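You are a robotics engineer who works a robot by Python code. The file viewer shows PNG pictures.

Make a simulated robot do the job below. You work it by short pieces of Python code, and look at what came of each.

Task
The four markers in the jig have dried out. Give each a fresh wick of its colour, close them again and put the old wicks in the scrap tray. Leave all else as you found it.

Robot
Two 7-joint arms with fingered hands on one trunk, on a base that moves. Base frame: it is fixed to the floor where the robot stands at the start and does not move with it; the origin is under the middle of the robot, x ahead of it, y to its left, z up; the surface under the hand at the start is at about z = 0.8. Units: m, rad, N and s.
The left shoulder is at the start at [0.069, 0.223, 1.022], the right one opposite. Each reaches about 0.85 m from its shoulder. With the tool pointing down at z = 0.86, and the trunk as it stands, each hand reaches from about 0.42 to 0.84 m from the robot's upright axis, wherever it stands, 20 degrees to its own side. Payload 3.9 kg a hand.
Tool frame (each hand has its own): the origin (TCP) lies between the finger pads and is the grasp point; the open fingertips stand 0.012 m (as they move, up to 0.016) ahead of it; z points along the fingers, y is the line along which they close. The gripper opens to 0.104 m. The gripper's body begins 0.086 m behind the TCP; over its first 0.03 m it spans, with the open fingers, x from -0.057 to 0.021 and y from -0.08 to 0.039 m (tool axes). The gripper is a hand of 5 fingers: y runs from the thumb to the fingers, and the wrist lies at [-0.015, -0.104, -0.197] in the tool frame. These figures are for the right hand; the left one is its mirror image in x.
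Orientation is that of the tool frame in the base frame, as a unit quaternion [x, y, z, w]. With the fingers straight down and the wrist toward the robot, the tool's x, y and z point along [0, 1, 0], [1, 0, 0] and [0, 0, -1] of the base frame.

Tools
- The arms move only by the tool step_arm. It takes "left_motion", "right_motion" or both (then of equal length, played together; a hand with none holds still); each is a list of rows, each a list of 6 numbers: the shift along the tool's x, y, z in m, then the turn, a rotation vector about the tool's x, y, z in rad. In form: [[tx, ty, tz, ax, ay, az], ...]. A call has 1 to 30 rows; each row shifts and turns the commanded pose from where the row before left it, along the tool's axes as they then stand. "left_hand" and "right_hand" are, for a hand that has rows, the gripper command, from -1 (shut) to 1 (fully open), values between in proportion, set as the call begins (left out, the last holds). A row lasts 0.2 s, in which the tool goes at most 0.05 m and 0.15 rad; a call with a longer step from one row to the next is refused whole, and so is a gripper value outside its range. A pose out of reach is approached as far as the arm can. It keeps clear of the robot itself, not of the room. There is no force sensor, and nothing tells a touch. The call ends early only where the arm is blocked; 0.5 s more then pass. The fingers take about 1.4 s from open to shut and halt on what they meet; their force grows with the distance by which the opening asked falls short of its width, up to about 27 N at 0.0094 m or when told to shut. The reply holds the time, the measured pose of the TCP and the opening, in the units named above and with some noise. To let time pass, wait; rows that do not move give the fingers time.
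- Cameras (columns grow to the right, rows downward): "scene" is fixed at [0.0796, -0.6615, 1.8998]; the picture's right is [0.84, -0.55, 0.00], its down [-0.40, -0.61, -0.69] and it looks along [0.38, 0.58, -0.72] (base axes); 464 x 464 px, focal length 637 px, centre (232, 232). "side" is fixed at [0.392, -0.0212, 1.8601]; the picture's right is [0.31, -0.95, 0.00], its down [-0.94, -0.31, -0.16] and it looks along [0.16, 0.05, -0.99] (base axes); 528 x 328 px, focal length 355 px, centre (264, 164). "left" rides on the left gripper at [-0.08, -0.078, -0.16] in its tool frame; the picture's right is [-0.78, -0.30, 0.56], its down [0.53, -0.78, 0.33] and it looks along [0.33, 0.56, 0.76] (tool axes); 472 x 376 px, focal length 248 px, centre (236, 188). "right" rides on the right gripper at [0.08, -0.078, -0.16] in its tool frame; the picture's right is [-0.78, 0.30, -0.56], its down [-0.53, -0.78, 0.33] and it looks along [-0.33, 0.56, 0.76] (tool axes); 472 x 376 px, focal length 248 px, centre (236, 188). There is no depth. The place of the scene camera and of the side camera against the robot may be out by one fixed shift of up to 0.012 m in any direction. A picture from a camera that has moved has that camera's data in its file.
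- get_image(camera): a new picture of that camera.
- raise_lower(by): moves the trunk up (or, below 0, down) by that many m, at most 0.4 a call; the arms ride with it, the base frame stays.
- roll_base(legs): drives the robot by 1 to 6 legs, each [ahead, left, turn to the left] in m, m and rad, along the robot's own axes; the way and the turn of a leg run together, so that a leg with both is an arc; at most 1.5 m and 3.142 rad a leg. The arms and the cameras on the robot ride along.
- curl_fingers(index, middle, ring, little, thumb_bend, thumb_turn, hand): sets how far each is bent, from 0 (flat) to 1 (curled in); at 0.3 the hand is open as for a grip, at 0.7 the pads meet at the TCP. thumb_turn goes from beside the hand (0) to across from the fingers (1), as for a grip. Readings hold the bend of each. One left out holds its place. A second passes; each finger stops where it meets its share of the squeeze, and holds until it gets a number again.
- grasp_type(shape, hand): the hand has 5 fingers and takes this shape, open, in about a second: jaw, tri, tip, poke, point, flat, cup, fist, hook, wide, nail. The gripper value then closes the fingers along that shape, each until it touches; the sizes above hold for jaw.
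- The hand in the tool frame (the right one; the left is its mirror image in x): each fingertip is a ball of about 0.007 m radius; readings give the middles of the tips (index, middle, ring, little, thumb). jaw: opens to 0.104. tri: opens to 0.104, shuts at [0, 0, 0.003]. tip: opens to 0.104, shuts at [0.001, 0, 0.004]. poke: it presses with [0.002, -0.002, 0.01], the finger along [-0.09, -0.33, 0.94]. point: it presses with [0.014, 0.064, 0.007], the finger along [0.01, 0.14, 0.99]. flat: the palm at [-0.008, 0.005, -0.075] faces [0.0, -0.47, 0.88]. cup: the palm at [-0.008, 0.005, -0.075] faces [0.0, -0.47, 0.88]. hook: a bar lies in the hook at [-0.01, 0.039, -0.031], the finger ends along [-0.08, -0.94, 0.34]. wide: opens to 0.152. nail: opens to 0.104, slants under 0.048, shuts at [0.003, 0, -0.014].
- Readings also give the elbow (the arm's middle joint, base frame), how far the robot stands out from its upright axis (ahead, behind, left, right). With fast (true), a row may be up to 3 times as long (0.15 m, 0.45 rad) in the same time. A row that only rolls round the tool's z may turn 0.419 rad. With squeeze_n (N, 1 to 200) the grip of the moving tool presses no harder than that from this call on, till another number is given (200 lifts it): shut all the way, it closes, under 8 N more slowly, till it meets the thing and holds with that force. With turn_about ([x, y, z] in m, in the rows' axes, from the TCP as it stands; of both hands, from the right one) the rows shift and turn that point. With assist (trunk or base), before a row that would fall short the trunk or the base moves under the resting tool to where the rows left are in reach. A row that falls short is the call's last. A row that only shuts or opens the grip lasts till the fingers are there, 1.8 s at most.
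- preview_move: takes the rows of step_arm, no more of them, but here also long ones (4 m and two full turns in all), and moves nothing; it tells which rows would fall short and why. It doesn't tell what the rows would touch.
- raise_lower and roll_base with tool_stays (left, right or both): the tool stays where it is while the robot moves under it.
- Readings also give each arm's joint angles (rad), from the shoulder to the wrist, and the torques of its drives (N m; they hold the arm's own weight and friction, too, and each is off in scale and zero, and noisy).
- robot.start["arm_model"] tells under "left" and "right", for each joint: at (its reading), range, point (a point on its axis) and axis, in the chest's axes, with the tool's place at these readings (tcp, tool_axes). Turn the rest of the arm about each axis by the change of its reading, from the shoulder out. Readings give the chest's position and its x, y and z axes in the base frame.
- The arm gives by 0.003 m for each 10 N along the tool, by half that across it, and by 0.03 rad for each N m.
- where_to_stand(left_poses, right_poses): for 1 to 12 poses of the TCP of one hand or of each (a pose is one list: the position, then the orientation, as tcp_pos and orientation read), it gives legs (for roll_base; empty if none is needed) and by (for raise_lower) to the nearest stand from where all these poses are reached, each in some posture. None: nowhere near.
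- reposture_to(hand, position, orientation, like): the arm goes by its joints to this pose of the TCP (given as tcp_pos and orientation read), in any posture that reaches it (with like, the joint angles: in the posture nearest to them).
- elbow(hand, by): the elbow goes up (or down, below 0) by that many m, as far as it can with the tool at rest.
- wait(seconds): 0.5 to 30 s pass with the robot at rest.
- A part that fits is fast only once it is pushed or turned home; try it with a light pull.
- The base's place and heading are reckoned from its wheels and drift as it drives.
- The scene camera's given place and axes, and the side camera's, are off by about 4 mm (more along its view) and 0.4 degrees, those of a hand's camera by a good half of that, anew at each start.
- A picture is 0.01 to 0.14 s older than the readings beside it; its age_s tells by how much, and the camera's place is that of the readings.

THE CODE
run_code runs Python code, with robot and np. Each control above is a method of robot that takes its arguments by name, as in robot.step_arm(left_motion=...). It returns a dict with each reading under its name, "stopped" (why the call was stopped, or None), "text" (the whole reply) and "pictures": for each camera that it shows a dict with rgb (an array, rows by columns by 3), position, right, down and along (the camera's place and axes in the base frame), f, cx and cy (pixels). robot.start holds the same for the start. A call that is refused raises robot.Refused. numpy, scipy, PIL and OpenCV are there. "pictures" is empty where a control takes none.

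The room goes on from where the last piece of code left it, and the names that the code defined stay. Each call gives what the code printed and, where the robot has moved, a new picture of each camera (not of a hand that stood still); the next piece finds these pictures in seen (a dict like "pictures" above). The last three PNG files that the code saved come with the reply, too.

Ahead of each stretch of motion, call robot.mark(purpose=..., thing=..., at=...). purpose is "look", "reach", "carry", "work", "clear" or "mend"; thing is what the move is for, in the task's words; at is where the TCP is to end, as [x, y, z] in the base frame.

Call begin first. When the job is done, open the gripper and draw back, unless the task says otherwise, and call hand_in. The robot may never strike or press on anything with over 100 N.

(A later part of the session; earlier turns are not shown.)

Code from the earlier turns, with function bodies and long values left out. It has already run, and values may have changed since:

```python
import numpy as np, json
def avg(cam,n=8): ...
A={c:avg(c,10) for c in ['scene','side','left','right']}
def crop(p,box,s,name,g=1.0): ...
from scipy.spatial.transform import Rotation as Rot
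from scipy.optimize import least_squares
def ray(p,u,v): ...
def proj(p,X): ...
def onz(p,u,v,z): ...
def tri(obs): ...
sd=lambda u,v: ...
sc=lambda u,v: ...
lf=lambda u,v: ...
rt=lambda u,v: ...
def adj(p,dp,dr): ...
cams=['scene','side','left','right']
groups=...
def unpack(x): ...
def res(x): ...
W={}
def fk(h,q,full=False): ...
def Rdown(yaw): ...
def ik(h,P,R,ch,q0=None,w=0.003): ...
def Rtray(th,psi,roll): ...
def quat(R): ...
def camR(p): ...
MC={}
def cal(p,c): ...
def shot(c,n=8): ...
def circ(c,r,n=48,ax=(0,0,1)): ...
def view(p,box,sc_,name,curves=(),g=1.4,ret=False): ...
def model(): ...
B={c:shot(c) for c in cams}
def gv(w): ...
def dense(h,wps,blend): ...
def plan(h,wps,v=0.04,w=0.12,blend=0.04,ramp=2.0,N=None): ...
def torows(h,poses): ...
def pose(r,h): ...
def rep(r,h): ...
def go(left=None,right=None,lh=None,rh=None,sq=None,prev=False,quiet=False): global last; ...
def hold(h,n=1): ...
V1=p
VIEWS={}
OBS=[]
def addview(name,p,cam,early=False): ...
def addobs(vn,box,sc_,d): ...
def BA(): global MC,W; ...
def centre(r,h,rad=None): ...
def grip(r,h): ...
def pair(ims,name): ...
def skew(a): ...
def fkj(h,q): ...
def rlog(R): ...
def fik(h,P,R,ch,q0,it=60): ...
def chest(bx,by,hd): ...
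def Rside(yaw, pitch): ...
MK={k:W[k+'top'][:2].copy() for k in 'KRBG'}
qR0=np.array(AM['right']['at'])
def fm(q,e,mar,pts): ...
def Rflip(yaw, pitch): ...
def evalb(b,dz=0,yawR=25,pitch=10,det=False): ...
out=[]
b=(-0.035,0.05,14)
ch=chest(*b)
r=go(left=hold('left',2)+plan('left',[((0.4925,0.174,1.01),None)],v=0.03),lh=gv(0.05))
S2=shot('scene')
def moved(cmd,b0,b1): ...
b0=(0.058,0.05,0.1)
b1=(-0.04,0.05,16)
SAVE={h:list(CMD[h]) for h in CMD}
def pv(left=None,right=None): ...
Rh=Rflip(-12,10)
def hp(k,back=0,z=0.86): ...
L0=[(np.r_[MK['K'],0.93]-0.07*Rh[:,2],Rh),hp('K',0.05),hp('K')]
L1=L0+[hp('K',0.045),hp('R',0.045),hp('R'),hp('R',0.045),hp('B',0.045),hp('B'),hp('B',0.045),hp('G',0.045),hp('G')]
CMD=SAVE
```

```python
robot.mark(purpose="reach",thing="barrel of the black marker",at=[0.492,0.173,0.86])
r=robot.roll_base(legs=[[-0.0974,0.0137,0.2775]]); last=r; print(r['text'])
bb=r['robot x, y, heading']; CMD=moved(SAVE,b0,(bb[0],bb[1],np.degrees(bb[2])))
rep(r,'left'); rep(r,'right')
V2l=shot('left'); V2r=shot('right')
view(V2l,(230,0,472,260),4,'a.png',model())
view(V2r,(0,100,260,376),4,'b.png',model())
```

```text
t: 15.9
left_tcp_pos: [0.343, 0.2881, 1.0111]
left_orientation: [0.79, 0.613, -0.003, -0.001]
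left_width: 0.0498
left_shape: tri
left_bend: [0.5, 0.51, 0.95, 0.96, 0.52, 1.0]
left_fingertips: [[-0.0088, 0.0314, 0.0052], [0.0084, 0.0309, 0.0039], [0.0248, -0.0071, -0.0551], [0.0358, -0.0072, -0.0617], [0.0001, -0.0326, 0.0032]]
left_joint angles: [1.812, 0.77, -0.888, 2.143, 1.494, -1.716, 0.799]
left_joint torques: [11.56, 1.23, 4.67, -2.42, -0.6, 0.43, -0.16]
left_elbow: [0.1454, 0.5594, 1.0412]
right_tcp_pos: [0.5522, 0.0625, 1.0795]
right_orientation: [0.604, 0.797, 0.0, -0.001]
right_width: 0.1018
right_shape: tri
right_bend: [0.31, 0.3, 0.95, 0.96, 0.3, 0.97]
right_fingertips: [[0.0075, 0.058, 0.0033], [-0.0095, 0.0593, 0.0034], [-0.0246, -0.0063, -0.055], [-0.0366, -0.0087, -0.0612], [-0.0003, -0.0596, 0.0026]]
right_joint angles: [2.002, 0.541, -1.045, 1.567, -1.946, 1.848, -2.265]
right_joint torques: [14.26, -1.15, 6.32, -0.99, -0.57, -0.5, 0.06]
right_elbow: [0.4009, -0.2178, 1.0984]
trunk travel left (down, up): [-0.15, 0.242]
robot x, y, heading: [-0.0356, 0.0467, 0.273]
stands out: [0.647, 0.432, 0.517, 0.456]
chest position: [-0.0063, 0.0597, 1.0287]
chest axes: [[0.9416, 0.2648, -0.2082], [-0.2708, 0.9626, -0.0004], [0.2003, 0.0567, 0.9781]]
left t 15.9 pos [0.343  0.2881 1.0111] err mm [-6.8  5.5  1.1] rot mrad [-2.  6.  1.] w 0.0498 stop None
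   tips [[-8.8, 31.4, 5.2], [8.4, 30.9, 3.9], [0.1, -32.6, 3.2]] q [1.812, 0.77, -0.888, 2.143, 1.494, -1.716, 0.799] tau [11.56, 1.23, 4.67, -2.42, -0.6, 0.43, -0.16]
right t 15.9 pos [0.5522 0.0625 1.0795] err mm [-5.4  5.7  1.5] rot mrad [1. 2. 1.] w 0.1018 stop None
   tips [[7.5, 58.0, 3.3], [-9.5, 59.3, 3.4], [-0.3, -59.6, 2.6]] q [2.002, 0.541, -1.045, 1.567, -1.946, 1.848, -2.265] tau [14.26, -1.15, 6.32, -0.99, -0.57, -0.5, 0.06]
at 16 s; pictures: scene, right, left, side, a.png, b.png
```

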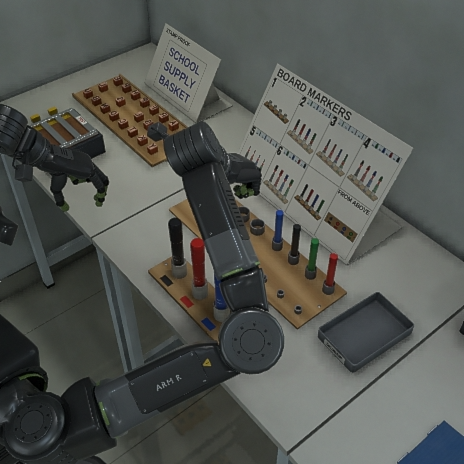

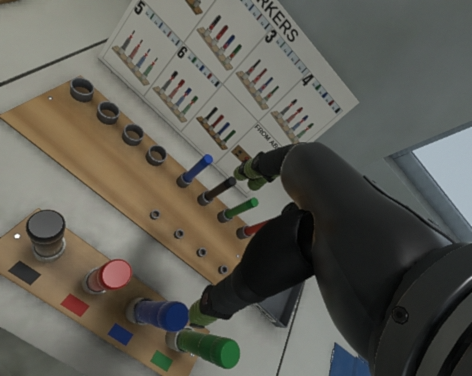

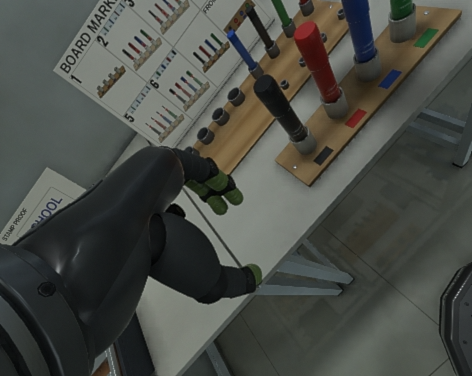

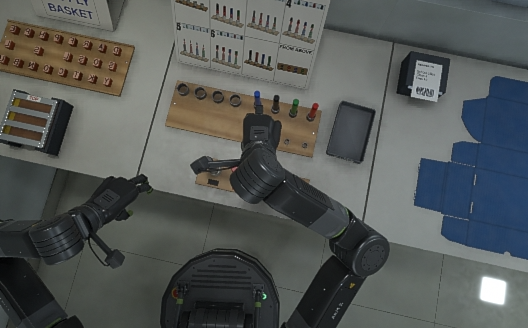

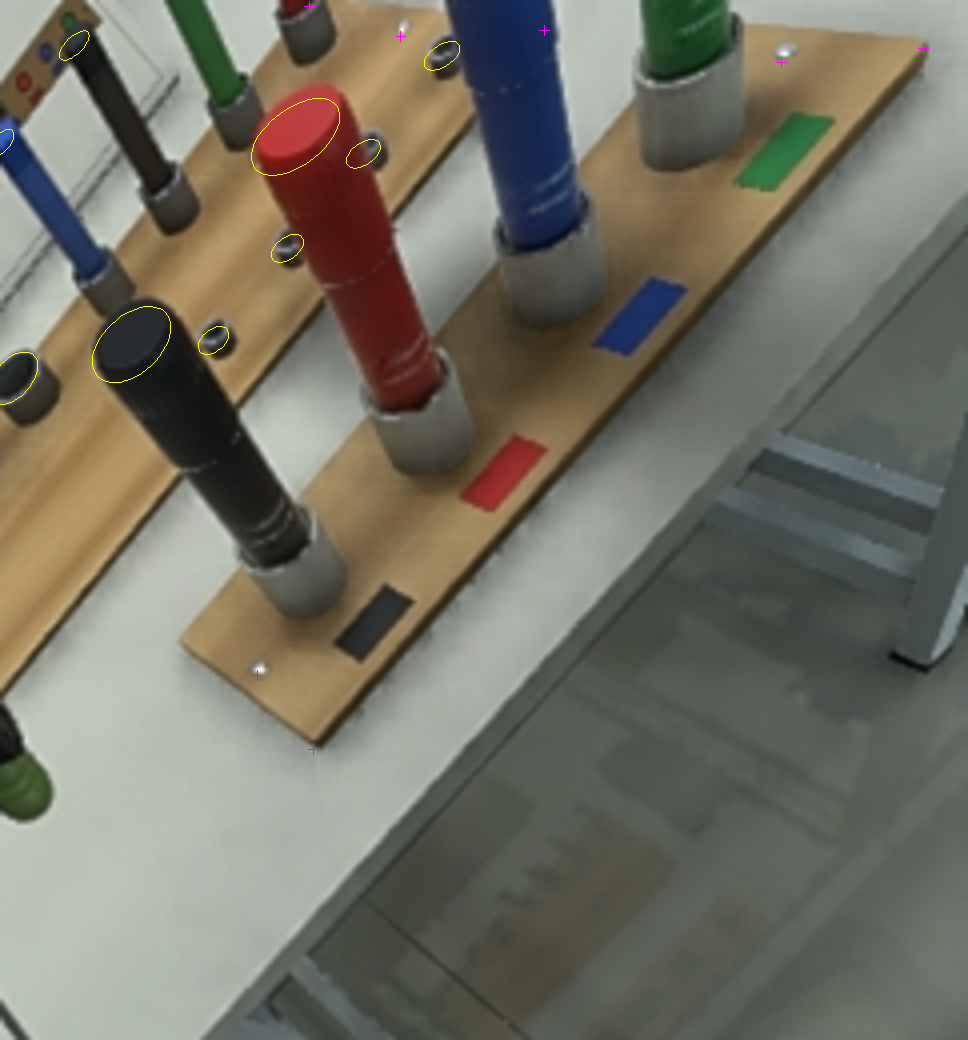

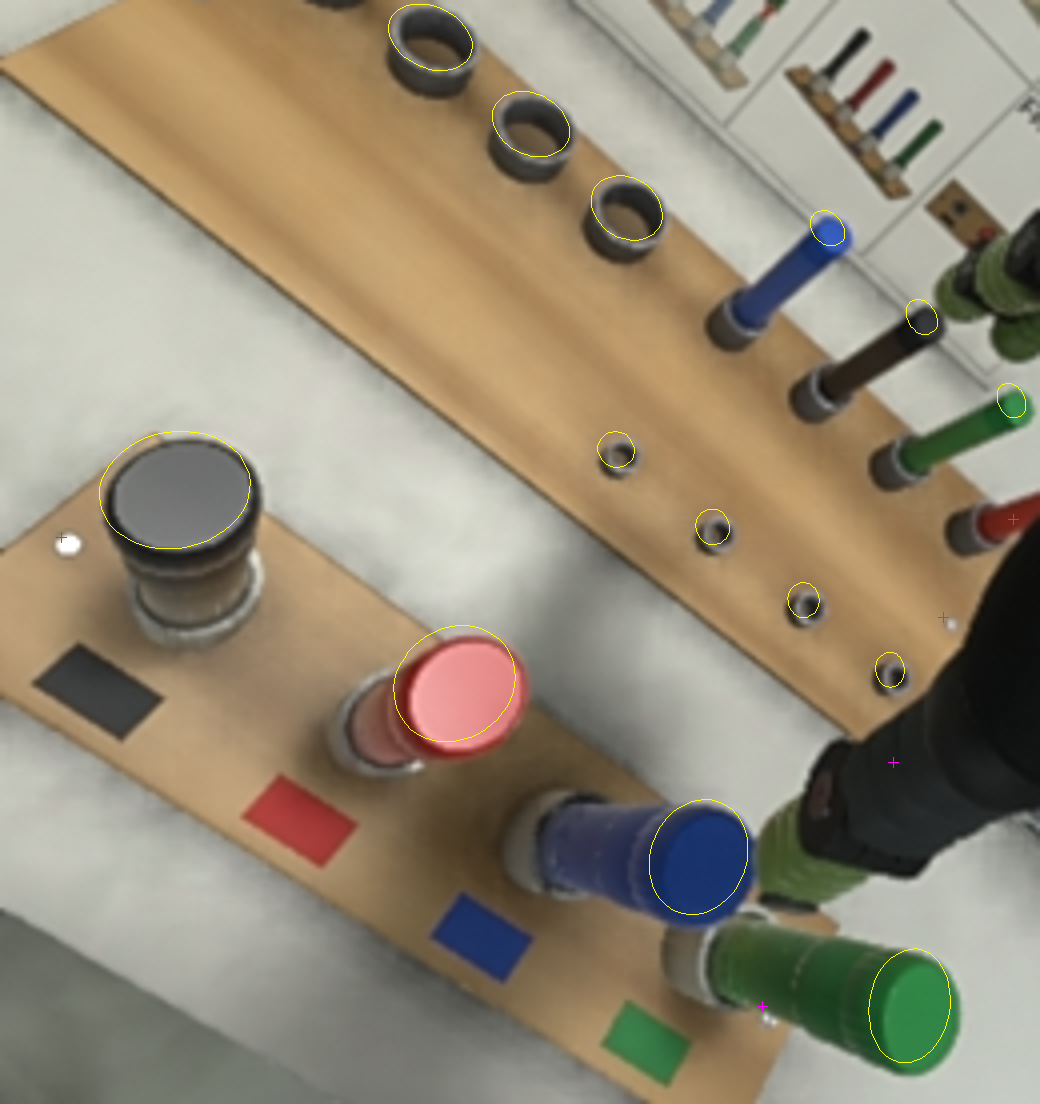

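```python
for h in CMD: CMD[h][0]=CMD[h][0]+[-0.0055,0.0056,0]; CMD[h][1]=Rot.from_euler('z',0.001).as_matrix()@CMD[h][1]
VIEWS={n:(p,c,0 if e else 1) for n,(p,c,e) in VIEWS.items()}
def addview(name,p,cam): VIEWS[name]=(dict(p['raw']),cam,2)
addview('V2l',V2l,'left'); addview('V2r',V2r,'right')
addobs('V2l',(230,0),4,dict(Ktop=(135,339),Rtop=(300,127),jsL=(260,667),jsR=(785,51),rsR=(404,27),labK=(374,622),labG=(785,151),jigFL=(317,743),jigFR=(927,43),s1=(216,334),s2=(289,241),s4=(445,50)))
addobs('V2r',(0,100),4,dict(Ktop=(181,494),Rtop=(462,692),Btop=(705,866),Gtop=(917,1011),jsL=(68,544),jsR=(769,1019),labK=(98,692),labG=(646,1043),rsR=(951,624),s1=(618,454),s2=(715,532),s3=(806,605),s4=(893,675),L2=(431,40),L3=(532,127),L4=(628,211),wB=(831,233),wK=(926,322),wG=(1016,406)))
def BA(show=True):
    global MC,W
    vn=list(VIEWS); names=list(W); nv=len(vn)
    byv={n:([names.index(k) for m,k,u,v in OBS if m==n],np.array([[u,v] for m,k,u,v in OBS if m==n])) for n in vn}
    def up(x):
        sh=x[:3]; mc=x[3:27].reshape(4,6); od=x[27:33].reshape(2,3); pv=x[33:33+6*nv].reshape(nv,6); X=x[33+6*nv:].reshape(-1,3); Cs={}
        for i,n in enumerate(vn):
            p,c,ep=VIEWS[n]; j=cams.index(c); Rc=camR(p)
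            dp=Rc@mc[j,:3]+(sh if j<2 else pv[i,:3]); dr=Rc@mc[j,3:]+(0 if j<2 else pv[i,3:])
            o=od[ep:].sum(0); dp=dp+np.r_[o[:2],0]+np.cross([0,0,o[2]],p['position']); dr=dr+[0,0,o[2]]
            Cs[n]=adj(p,dp,dr)
        return sh,mc,od,pv,X,Cs
    def f(x):
        sh,mc,od,pv,X,Cs=up(x)
        r=[sh/0.007,(mc[:2,:3]/0.004).ravel(),(mc[:2,3:]/0.006).ravel(),(mc[2:,:3]/0.0018).ravel(),(mc[2:,3:]/0.004).ravel(),od[0]/0.002,od[1]/[0.004,0.004,0.006],(pv[:,:3]/0.0008).ravel(),(pv[:,3:]/0.002).ravel()]
        for n in vn:
            e=((proj(Cs[n],X[byv[n][0]])-byv[n][1])/0.4).ravel(); r.append(np.sign(e)*np.sqrt(2*(np.sqrt(1+e*e)-1)))
        for g in groups:
            z=np.array([X[names.index(k),2] for k in g]); r.append((z-z.mean())/0.0003)
        return np.concatenate(r)
    s=least_squares(f,np.r_[np.zeros(33+6*nv),np.array([W[k] for k in names]).ravel()],x_scale=0.003)
    sh,mc,od,pv,X,Cs=up(s.x); print('cost',s.cost,'sh',sh,'od',od); print(mc); print(pv[2:])
    for j,c in enumerate(cams):
        if j<2:
            p=VIEWS['A'+c][0]; q=Cs['A'+c]; Rc=camR(p)
            MC[c]=(Rc.T@(q['position']-p['position']),Rc.T@Rot.from_matrix(camR(q)@Rc.T).as_rotvec())
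        else: MC[c]=(mc[j,:3],mc[j,3:])
    for k,Xk in zip(names,X):
        if show: print(k,Xk,np.round((Xk-W[k])*1e3,1),max(np.abs(proj(Cs[n],Xk)-[u,v]).max() for n,kk,u,v in OBS if kk==k).round(1))
        W[k]=Xk
    return Cs
Cs=BA()
print(avg('scene',1)['position'])
view(V2r,(90,0,370,170),5,'a.png',[],g=1.7)
```

```text
cost 72.15584606224905 sh [-0.0003  0.0079 -0.004 ] od [[-0.0003 -0.0004  0.0005]
 [-0.0005 -0.0018 -0.0004]]
[[ 0.0008  0.0008 -0.0005  0.0052  0.0057  0.0028]
 [-0.0037 -0.0007  0.0013 -0.0013 -0.0002  0.0004]
 [ 0.0032 -0.0003 -0.0022 -0.0026  0.0013 -0.0021]
 [-0.0006 -0.0021  0.0002  0.0009 -0.0012  0.0014]]
[[-0.0002 -0.0006  0.0009 -0.0012  0.001   0.0012]
 [ 0.0002  0.0004  0.0009 -0.0001  0.0001 -0.0003]
 [-0.0001  0.0001 -0.0004 -0.0007 -0.0009  0.0001]
 [ 0.0004 -0.0001 -0.0005  0.0003 -0.0009 -0.0007]
 [-0.0002  0.     -0.0003  0.0001  0.0009  0.0006]
 [-0.0003  0.0001  0.      0.0011  0.0014  0.0001]
 [ 0.0003 -0.     -0.0005  0.0008 -0.001  -0.0004]]
Ktop [0.4919 0.1722 0.968 ] [ 0.1 -1.2  0.8] 0.9
Rtop [0.4996 0.098  0.968 ] [-0.1 -1.6  0.9] 1.7
Btop [0.5067 0.0228 0.9681] [-0.3 -1.4  0.9] 0.3
Gtop [ 0.5143 -0.0518  0.9681] [-0.1 -1.3  0.9] 0.6
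jsL [0.4806 0.2119 0.8067] [-0.  -1.9  2. ] 0.8
jsR [ 0.5111 -0.0932  0.8068] [-0.3 -1.1  2.1] 1.1
rsR [ 0.6945 -0.0698  0.8031] [-1.1 -1.2  2.1] 0.8
rsL [0.6506 0.365  0.8031] [-0.9 -2.3  2.1] 0.3
wB [0.7209 0.1169 0.9163] [-0.4 -1.5  0.9] 0.3
wK [0.7261 0.0625 0.9162] [-0.5 -1.5  0.9] 0.2
wG [0.7315 0.0078 0.9163] [-0.5 -1.5  0.9] 0.5
wR [ 0.7368 -0.0468  0.9162] [-0.6 -1.4  0.9] 0.4
L1 [0.6942 0.3462 0.8309] [-1.1 -2.3  2.4] 0.4
L2 [0.6994 0.293  0.8309] [-1.2 -1.7  2.4] 0.6
L3 [0.7054 0.2398 0.8309] [-1.3 -1.5  2.4] 0.3
L4 [0.7111 0.1857 0.8309] [-1.4 -1.3  2.4] 0.4
s1 [0.6315 0.1084 0.8142] [-0.5 -1.4  1.2] 0.5
s2 [0.6373 0.0536 0.8142] [-0.5 -1.3  1.3] 0.5
s3 [ 0.6428 -0.001   0.8142] [-0.6 -1.3  1.2] 0.5
s4 [ 0.6484 -0.0559  0.8141] [-0.7 -1.1  1.2] 0.4
labK [0.4565 0.1687 0.8068] [ 0.1 -1.8  2.1] 0.6
labG [ 0.4789 -0.0555  0.8068] [-0.4 -1.4  2.1] 0.6
rackFR [ 0.6216 -0.0883  0.8031] [-0.7 -1.   2.1] 0.5
rackBR [ 0.7691 -0.0733  0.8031] [-1.3 -1.1  2.1] 0.5
rackFL [0.5753 0.3667 0.8031] [-0.6 -2.2  2.1] 0.9
jigFR [ 0.4711 -0.1085  0.8064] [-0.3 -0.6  1.9] 1.0
jigFL [0.4371 0.2183 0.8065] [-0.2 -1.6  2. ] 0.8
[ 0.0796 -0.6615  1.8998]
at 16 s; pictures: a.png
```

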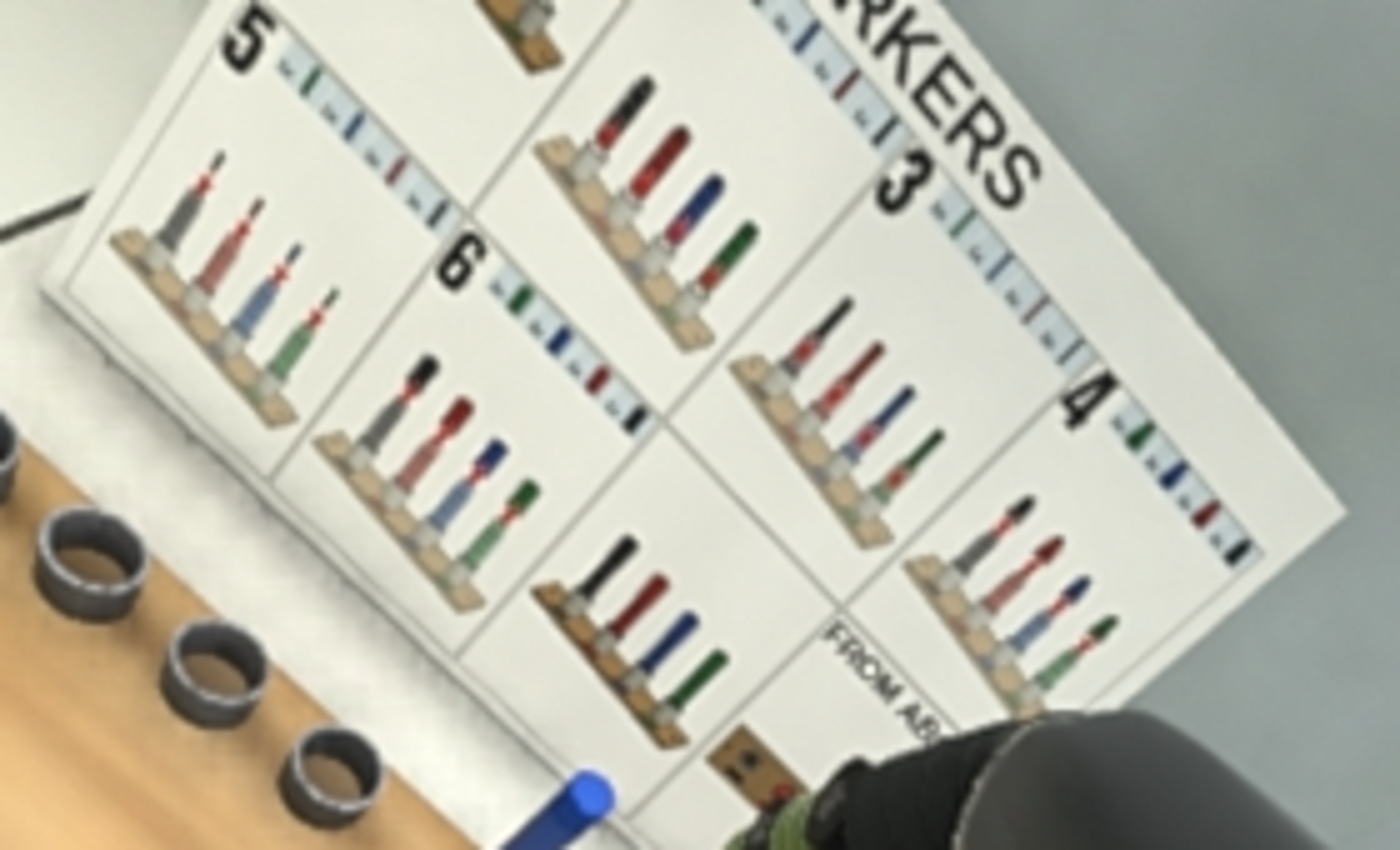

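```python
MK={k:W[k+'top'][:2].copy() for k in 'KRBG'}
def C2(n,p): q=dict(Cs[n]); q['rgb']=p['rgb']; return q
cv=[]
for k in 'KRBG':
    cv+=[circ([*MK[k],0.8067],0.0165),circ([*MK[k],0.8417],0.0165),circ([*MK[k],0.912],0.0125),circ([*MK[k],0.948],0.0132),circ([*MK[k],0.968],0.012)]
view(C2('V2l',V2l),(245,0,425,170),6.5,'a.png',cv,g=1.7)
view(C2('V1',V1),(235,0,425,280),4.5,'b.png',cv,g=1.7)
```

```text
at 16 s; pictures: a.png, b.png
```

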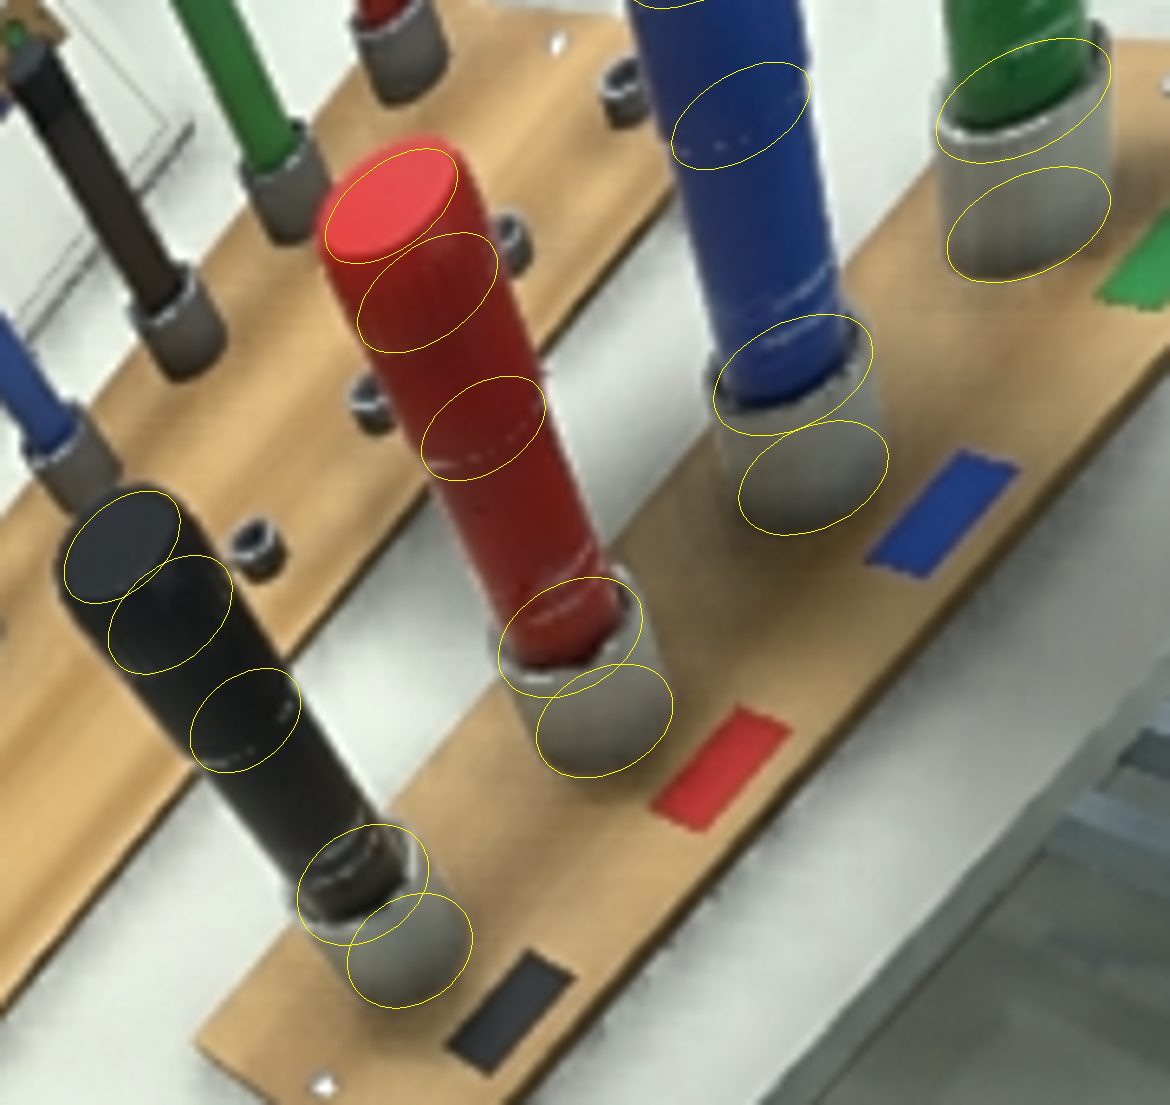

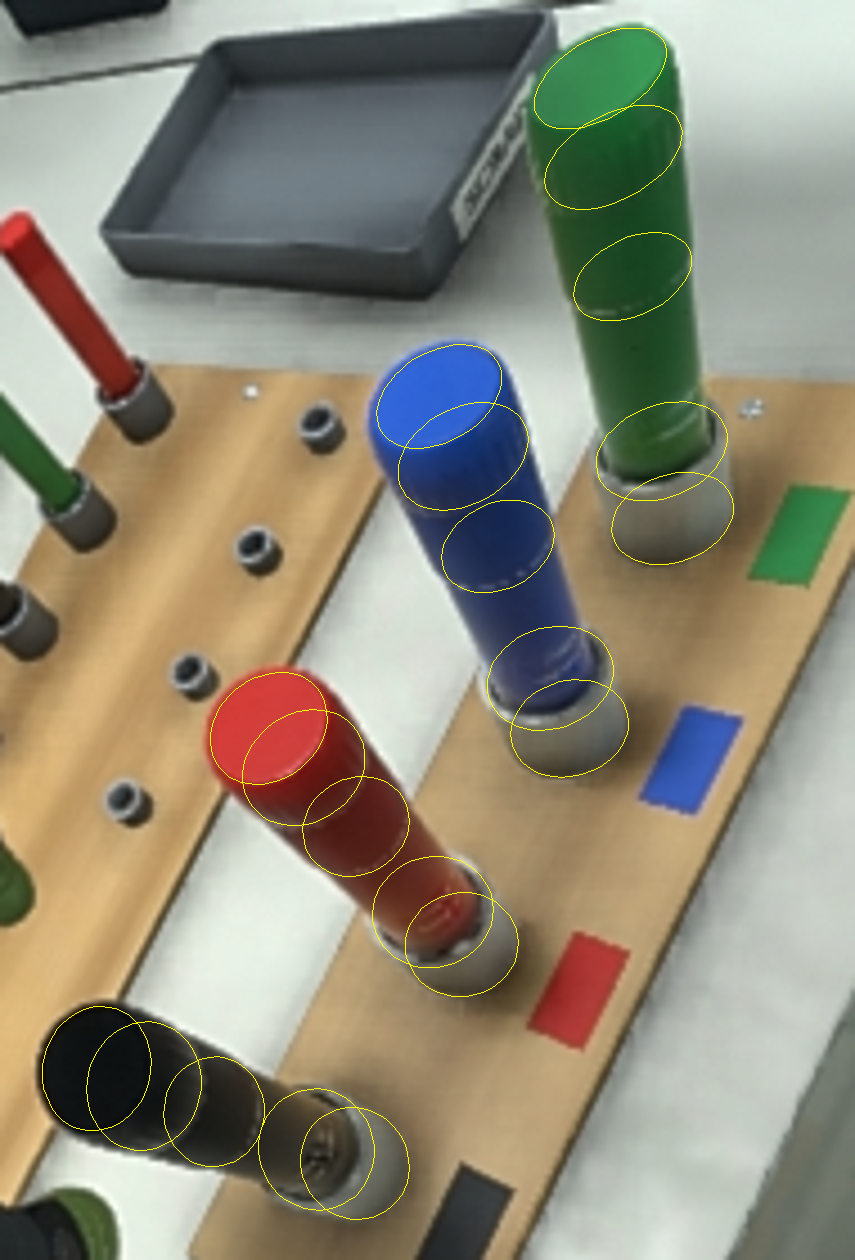

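```python
def hand_spheres(h,w=0.05):
    a=w/2+0.007; caps=[]
    for x in (0.008,-0.009):
        caps+=[((x,a,0.003),(x,0.029+0.4*a,-0.035),0.0075,0.01),((x,0.029+0.4*a,-0.035),(x,0.025,-0.085),0.01,0.012)]
    caps+=[((0,-a,0.003),(0,-0.022-0.7*a,-0.022),0.0075,0.011),((0,-0.022-0.7*a,-0.022),(0,-0.03-0.3*a,-0.06),0.011,0.016),((0,-0.03-0.3*a,-0.06),(0,-0.06,-0.11),0.016,0.022)]
    for x,dz in ((-0.026,0),(-0.042,-0.008)):
        caps+=[((x,-0.007,-0.055+dz),(x,0.005,-0.033+dz),0.008,0.009),((x,0.005,-0.033+dz),(x,0.03,-0.035+dz),0.009,0.01),((x,0.03,-0.035+dz),(x,0.025,-0.085+dz),0.01,0.012)]
    caps+=[((-0.018,0.005,-0.105),(-0.015,-0.06,-0.14),0.033,0.038),((-0.015,-0.06,-0.14),(-0.015,-0.104,-0.197),0.038,0.052),((0.02,-0.078,-0.16),(0.085,-0.084,-0.168),0.012,0.024)]
    P=[];r=[]
    for p,q,r0,r1 in caps:
        for t in np.linspace(0,1,5): P.append(np.array(p)*(1-t)+np.array(q)*t); r.append(r0*(1-t)+r1*t)
    P=np.array(P)
    if h=='left': P=P*[-1,1,1]
    return P,np.array(r)
OB={}
for k in 'KRBG': OB['m'+k]=(*MK[k],0.0137,0.968); OB['sock'+k]=(*MK[k],0.0172,0.8445); OB['w'+k]=(*W['w'+k][:2],0.008,0.916)
for k in ['L1','L2','L3','L4']: OB[k]=(*W[k][:2],0.0165,0.831)
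def clear(h,poses,w=0.05,load=None,skip=()):
    P,r=hand_spheres(h,w)
    if load: n=12; P=np.vstack([P,np.c_[np.zeros((n,2)),np.linspace(0,load[0]-load[1]*0.5,n)]]); r=np.r_[r,[load[1]]*n]
    seq=[tuple(CMD[h])]+list(poses); best={}
    for i in range(len(seq)-1):
        for t in (0.5,1):
            X=(1-t)*(seq[i][0]+P@seq[i][1].T)+t*(seq[i+1][0]+P@seq[i+1][1].T); D={}
            for k,(x,y,rr,zt) in OB.items():
                if k in skip: continue
                dr=np.hypot(X[:,0]-x,X[:,1]-y)-rr; dz=X[:,2]-zt
                D[k]=np.where((dr<0)&(dz<0),np.maximum(dr,dz),np.hypot(np.maximum(dr,0),np.maximum(dz,0)))-r
            e=(0.413-0.107*X[:,1])-X[:,0]; D['table']=np.hypot(np.maximum(e,0),np.maximum(X[:,2]-0.80,0))-r
            ec=(0.805-0.1*X[:,1]+0.3*(X[:,2]-0.8))-X[:,0]; D['card']=np.where((X[:,1]>-0.06)&(X[:,1]<0.37),ec*0.95-r,1)
            for k,d in D.items():
                if d.min()<best.get(k,(9,))[0]: best[k]=(d.min(),i,int(d.argmin()))
    print(h,len(poses),'rows; nearest:',[(k,round(v[0]*1e3),'row',v[1],'s',v[2]) for k,v in sorted(best.items(),key=lambda kv:kv[1][0])[:4]])
ZH=0.866
def hp(k,back=0,z=ZH): return (np.r_[MK[k],z]-(back+0.003)*Rh[:,2],Rh)
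YW=30
pl=plan('left',[(hp('K',0.075)[0]+[0,0,0.015],Rh),hp('K',0.035)],blend=0.02,w=0.14)
pr=plan('right',[((*MK['K'],1.04),Rdown(YW)),((*MK['K'],1.0),None)],blend=0.02,N=len(pl))
clear('left',pl,0.046); clear('right',pr); go(left=pl,right=pr,prev=True)
c=cal(A['side'],'side'); print('card',[onz(c,*sd(*uv)[1:],0.80) for uv in [(135,320),(790,447)]])
print(tri([(cal(A['scene'],'scene'),225+263/5,55+43/5),(C2('V1',V1),96,7)]))
```

```text
left 18 rows; nearest: [('mK', 23, 'row', 17, 's', 10), ('sockK', 28, 'row', 17, 's', 0), ('mR', 48, 'row', 17, 's', 10), ('sockR', 50, 'row', 17, 's', 0)]
right 18 rows; nearest: [('mK', 27, 'row', 17, 's', 20), ('mR', 54, 'row', 17, 's', 20), ('mB', 99, 'row', 4, 's', 20), ('mG', 134, 'row', 0, 's', 20)]
18 rows: every row is in reach
left fingertips at the last pose, as now bent (base frame): [[0.452, 0.147, 0.864], [0.454, 0.146, 0.881], [0.407, 0.196, 0.908], [0.403, 0.198, 0.92], [0.465, 0.21, 0.873]]
right fingertips at the last pose, as now bent (base frame): [[0.538, 0.207, 0.999], [0.548, 0.193, 0.998], [0.499, 0.146, 1.057], [0.504, 0.135, 1.064], [0.44, 0.141, 1.0]]
card [array([0.7751, 0.4045, 0.8   ]), array([ 0.8238, -0.0134,  0.8   ])]
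(array([0.6984, 0.1153, 1.1877]), [array([ 1.3, 50.8]), array([-146.3,  -44.5])])
at 16 s; pictures: scene, side
```

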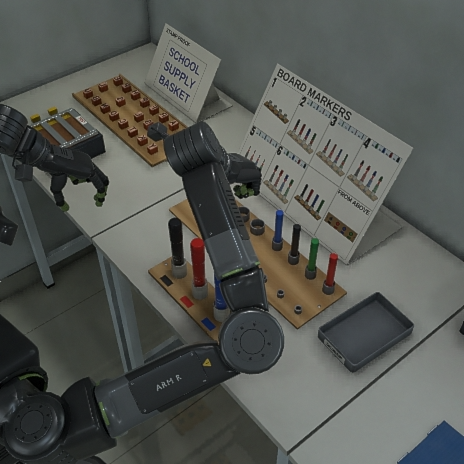

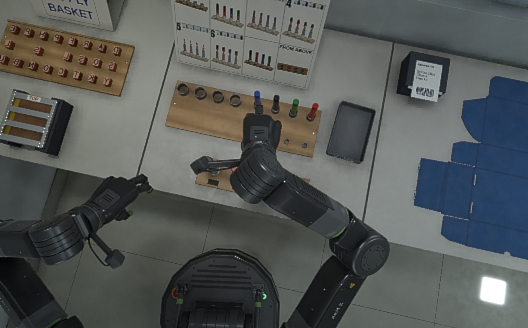

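```python
robot.mark(purpose="reach",thing="barrel and cap of the black marker",at=hp('K')[0].tolist())
r=go(left=pl,right=pr,lh=gv(0.046),rh=gv(0.048))
V3l=shot('left'); V3r=shot('right'); V3s=shot('scene')
def tipsw(r,h):
    tp,tR=pose(r,h); return [tp+tR@np.array(t) for t in np.array(r[h+'_fingertips'])]
def tipc(r,p): return [circ(t,0.007,ax=t-p['position']) for h in ('left','right') for t in tipsw(r,h)]
def mk(k): return [circ([*MK[k],0.8067],0.0172),circ([*MK[k],0.8445],0.0172),circ([*MK[k],0.9145],0.0132),circ([*MK[k],0.968],0.012)]
view(V3l,(150,90,400,340),4,'a.png',mk('K')+mk('R')+tipc(r,V3l),g=1.7)
view(V3r,(60,130,310,376),4,'b.png',mk('K')+mk('R')+tipc(r,V3r),g=1.7)
view(V3s,(80,170,240,330),6,'c.png',mk('K')+tipc(r,V3s),g=1.7)
```

```text
left t 20.6 pos [0.453  0.1804 0.8739] err mm [-2.3  0.4  1.3] rot mrad [-6.  1.  5.] w 0.0447 stop None
   tips [[-8.6, 29.5, 3.9], [8.2, 30.1, 3.6], [0.6, -30.7, 3.2]] q [1.347, 0.853, -1.426, 2.154, 0.426, -0.201, -0.637] tau [12.04, 3.21, 6.34, 2.43, -0.08, 0.61, -0.04]
right t 20.6 pos [0.4929 0.1709 1.0015] err mm [ 1.  -1.3  1.5] rot mrad [-1. -2. -3.] w 0.0477 stop None
   tips [[8.7, 30.8, 4.2], [-8.7, 30.8, 3.1], [-0.6, -31.8, 2.8]] q [1.967, 0.415, -1.239, 1.719, -1.904, 1.623, -2.138] tau [15.32, -0.84, 7.94, -0.68, -0.44, -0.27, 0.07]
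at 21 s; pictures: scene, right, left, side, a.png, b.png, c.png
```

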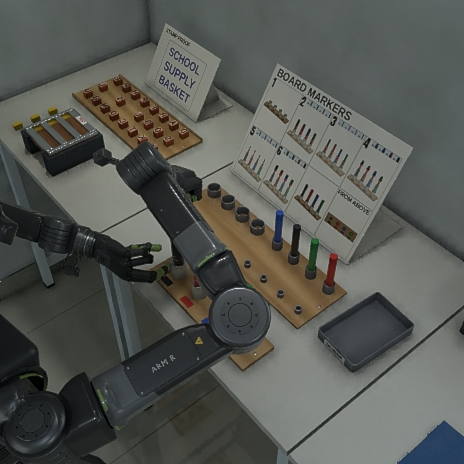

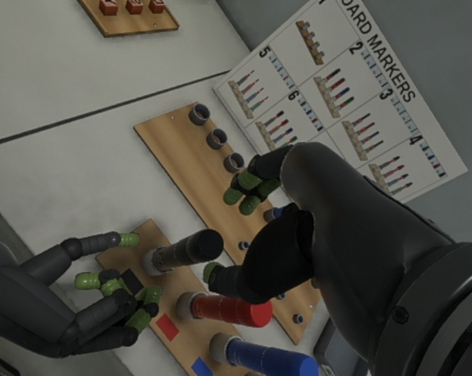

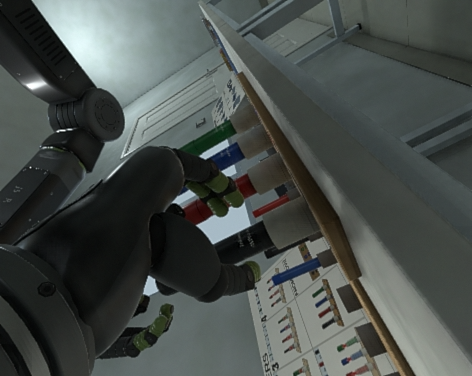

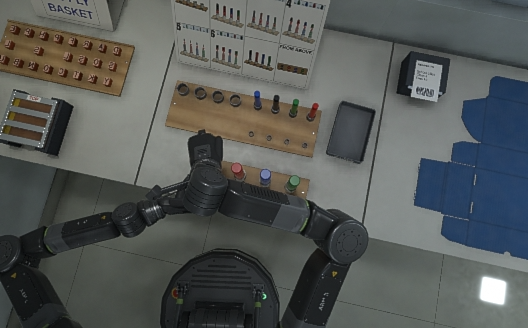

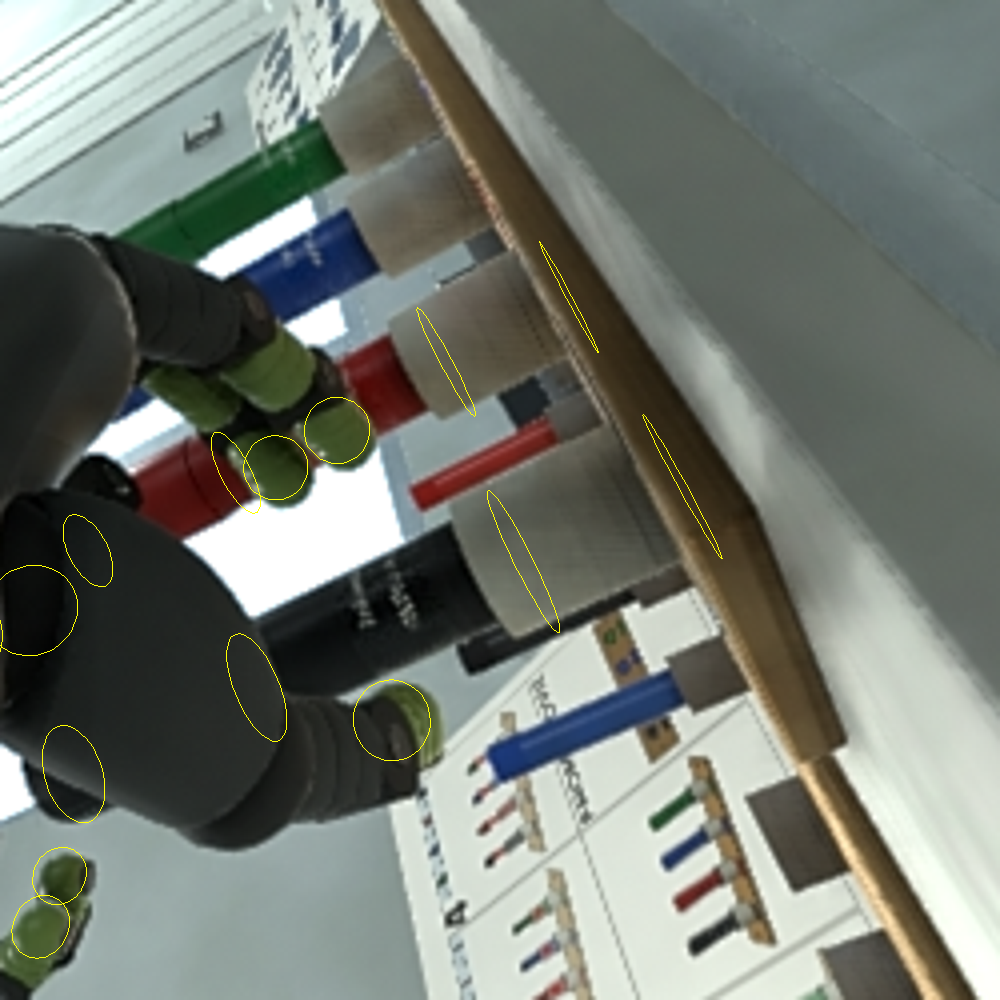

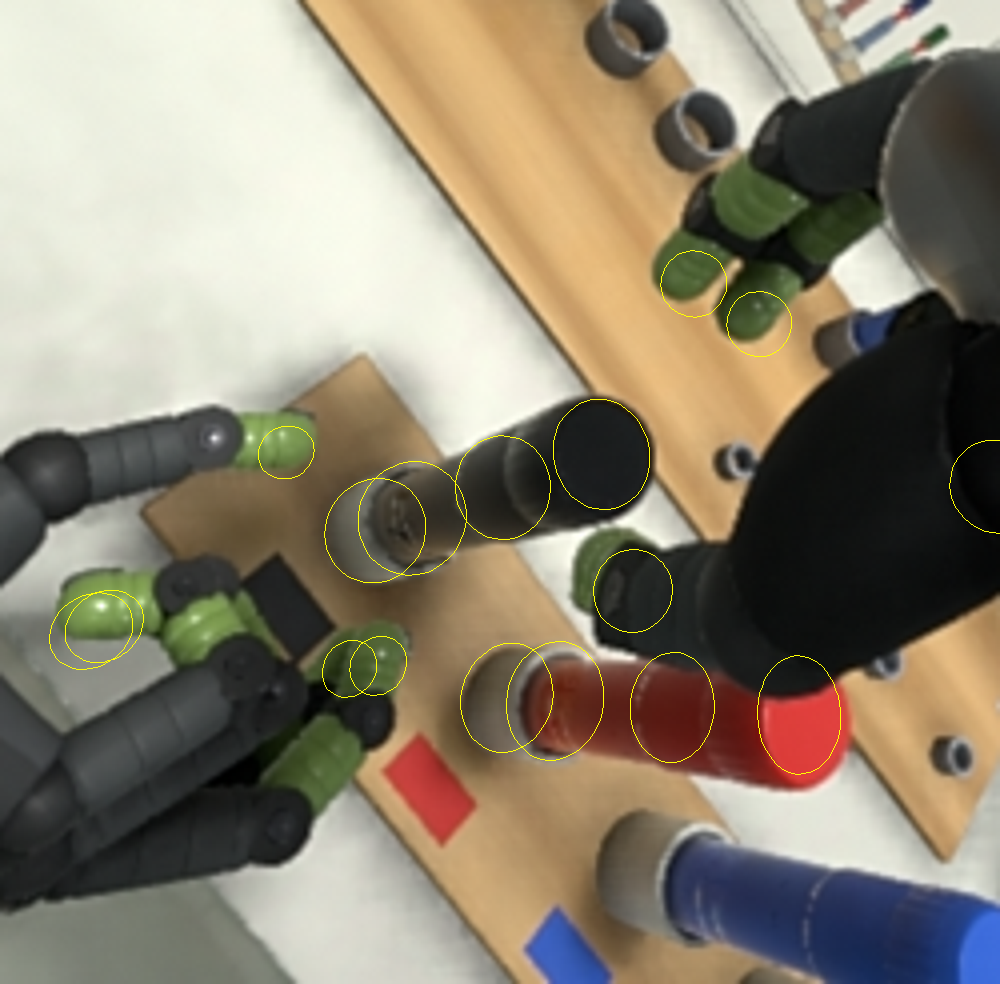

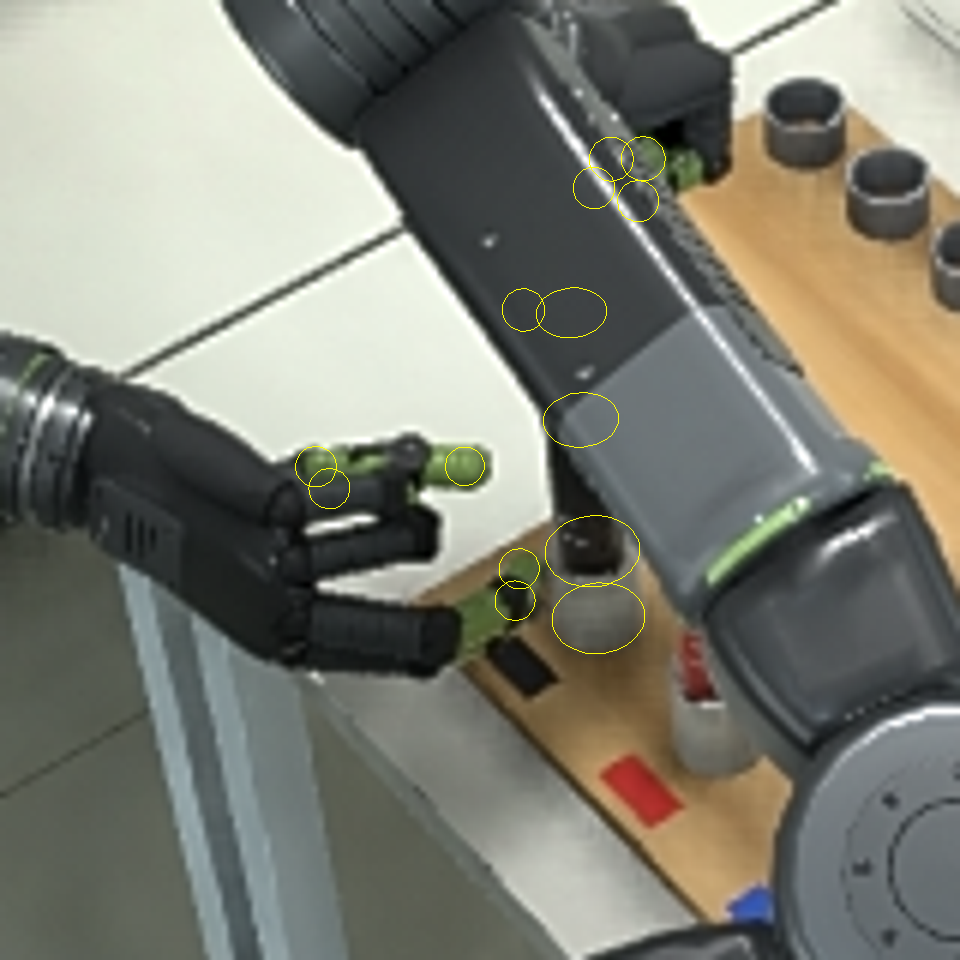

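```python
for k,(u,v) in dict(wB=(495,763),wR=(415,497),wK=(463,660)).items(): print(k,proj(V3l,W[k]),(150+u/4,90+v/4))
cv=model()+[circ([*W['w'+k][:2],0.803],0.011) for k in 'KRBG']+[np.array([W['jigFR'],W['jigFL']])]
for k in 'KRBG': cv+=mk(k)
view(V3l,(170,0,472,376),3.5,'a.png',cv,g=1.7)
view(V3l,(250,170,400,340),6.5,'b.png',[],g=1.9)
print(V3l['raw']['position'],camR(V3l['raw']).T); tp,tR=pose(r,'left'); print(tp+tR@[-0.08,-0.078,-0.16],tR.T@(V3l['raw']['position']-tp), (tR.T@camR(V3l['raw'])).T)
```

```text
wB [277.7081 282.5087] (273.75, 280.75)
wR [256.9909 215.4704] (253.75, 214.25)
wK [269.6122 256.2122] (265.75, 255.0)
[0.3016 0.2932 0.8212] [[ 0.4624  0.2001 -0.8639]
 [ 0.5719  0.6772  0.463 ]
 [ 0.6776 -0.7082  0.1986]]
[0.3009 0.2912 0.8224] [-0.0811 -0.0801 -0.1595] [[-0.7774 -0.2954  0.5556]
 [ 0.5343 -0.7761  0.335 ]
 [ 0.3321  0.5573  0.7611]]
at 21 s; pictures: a.png, b.png
```

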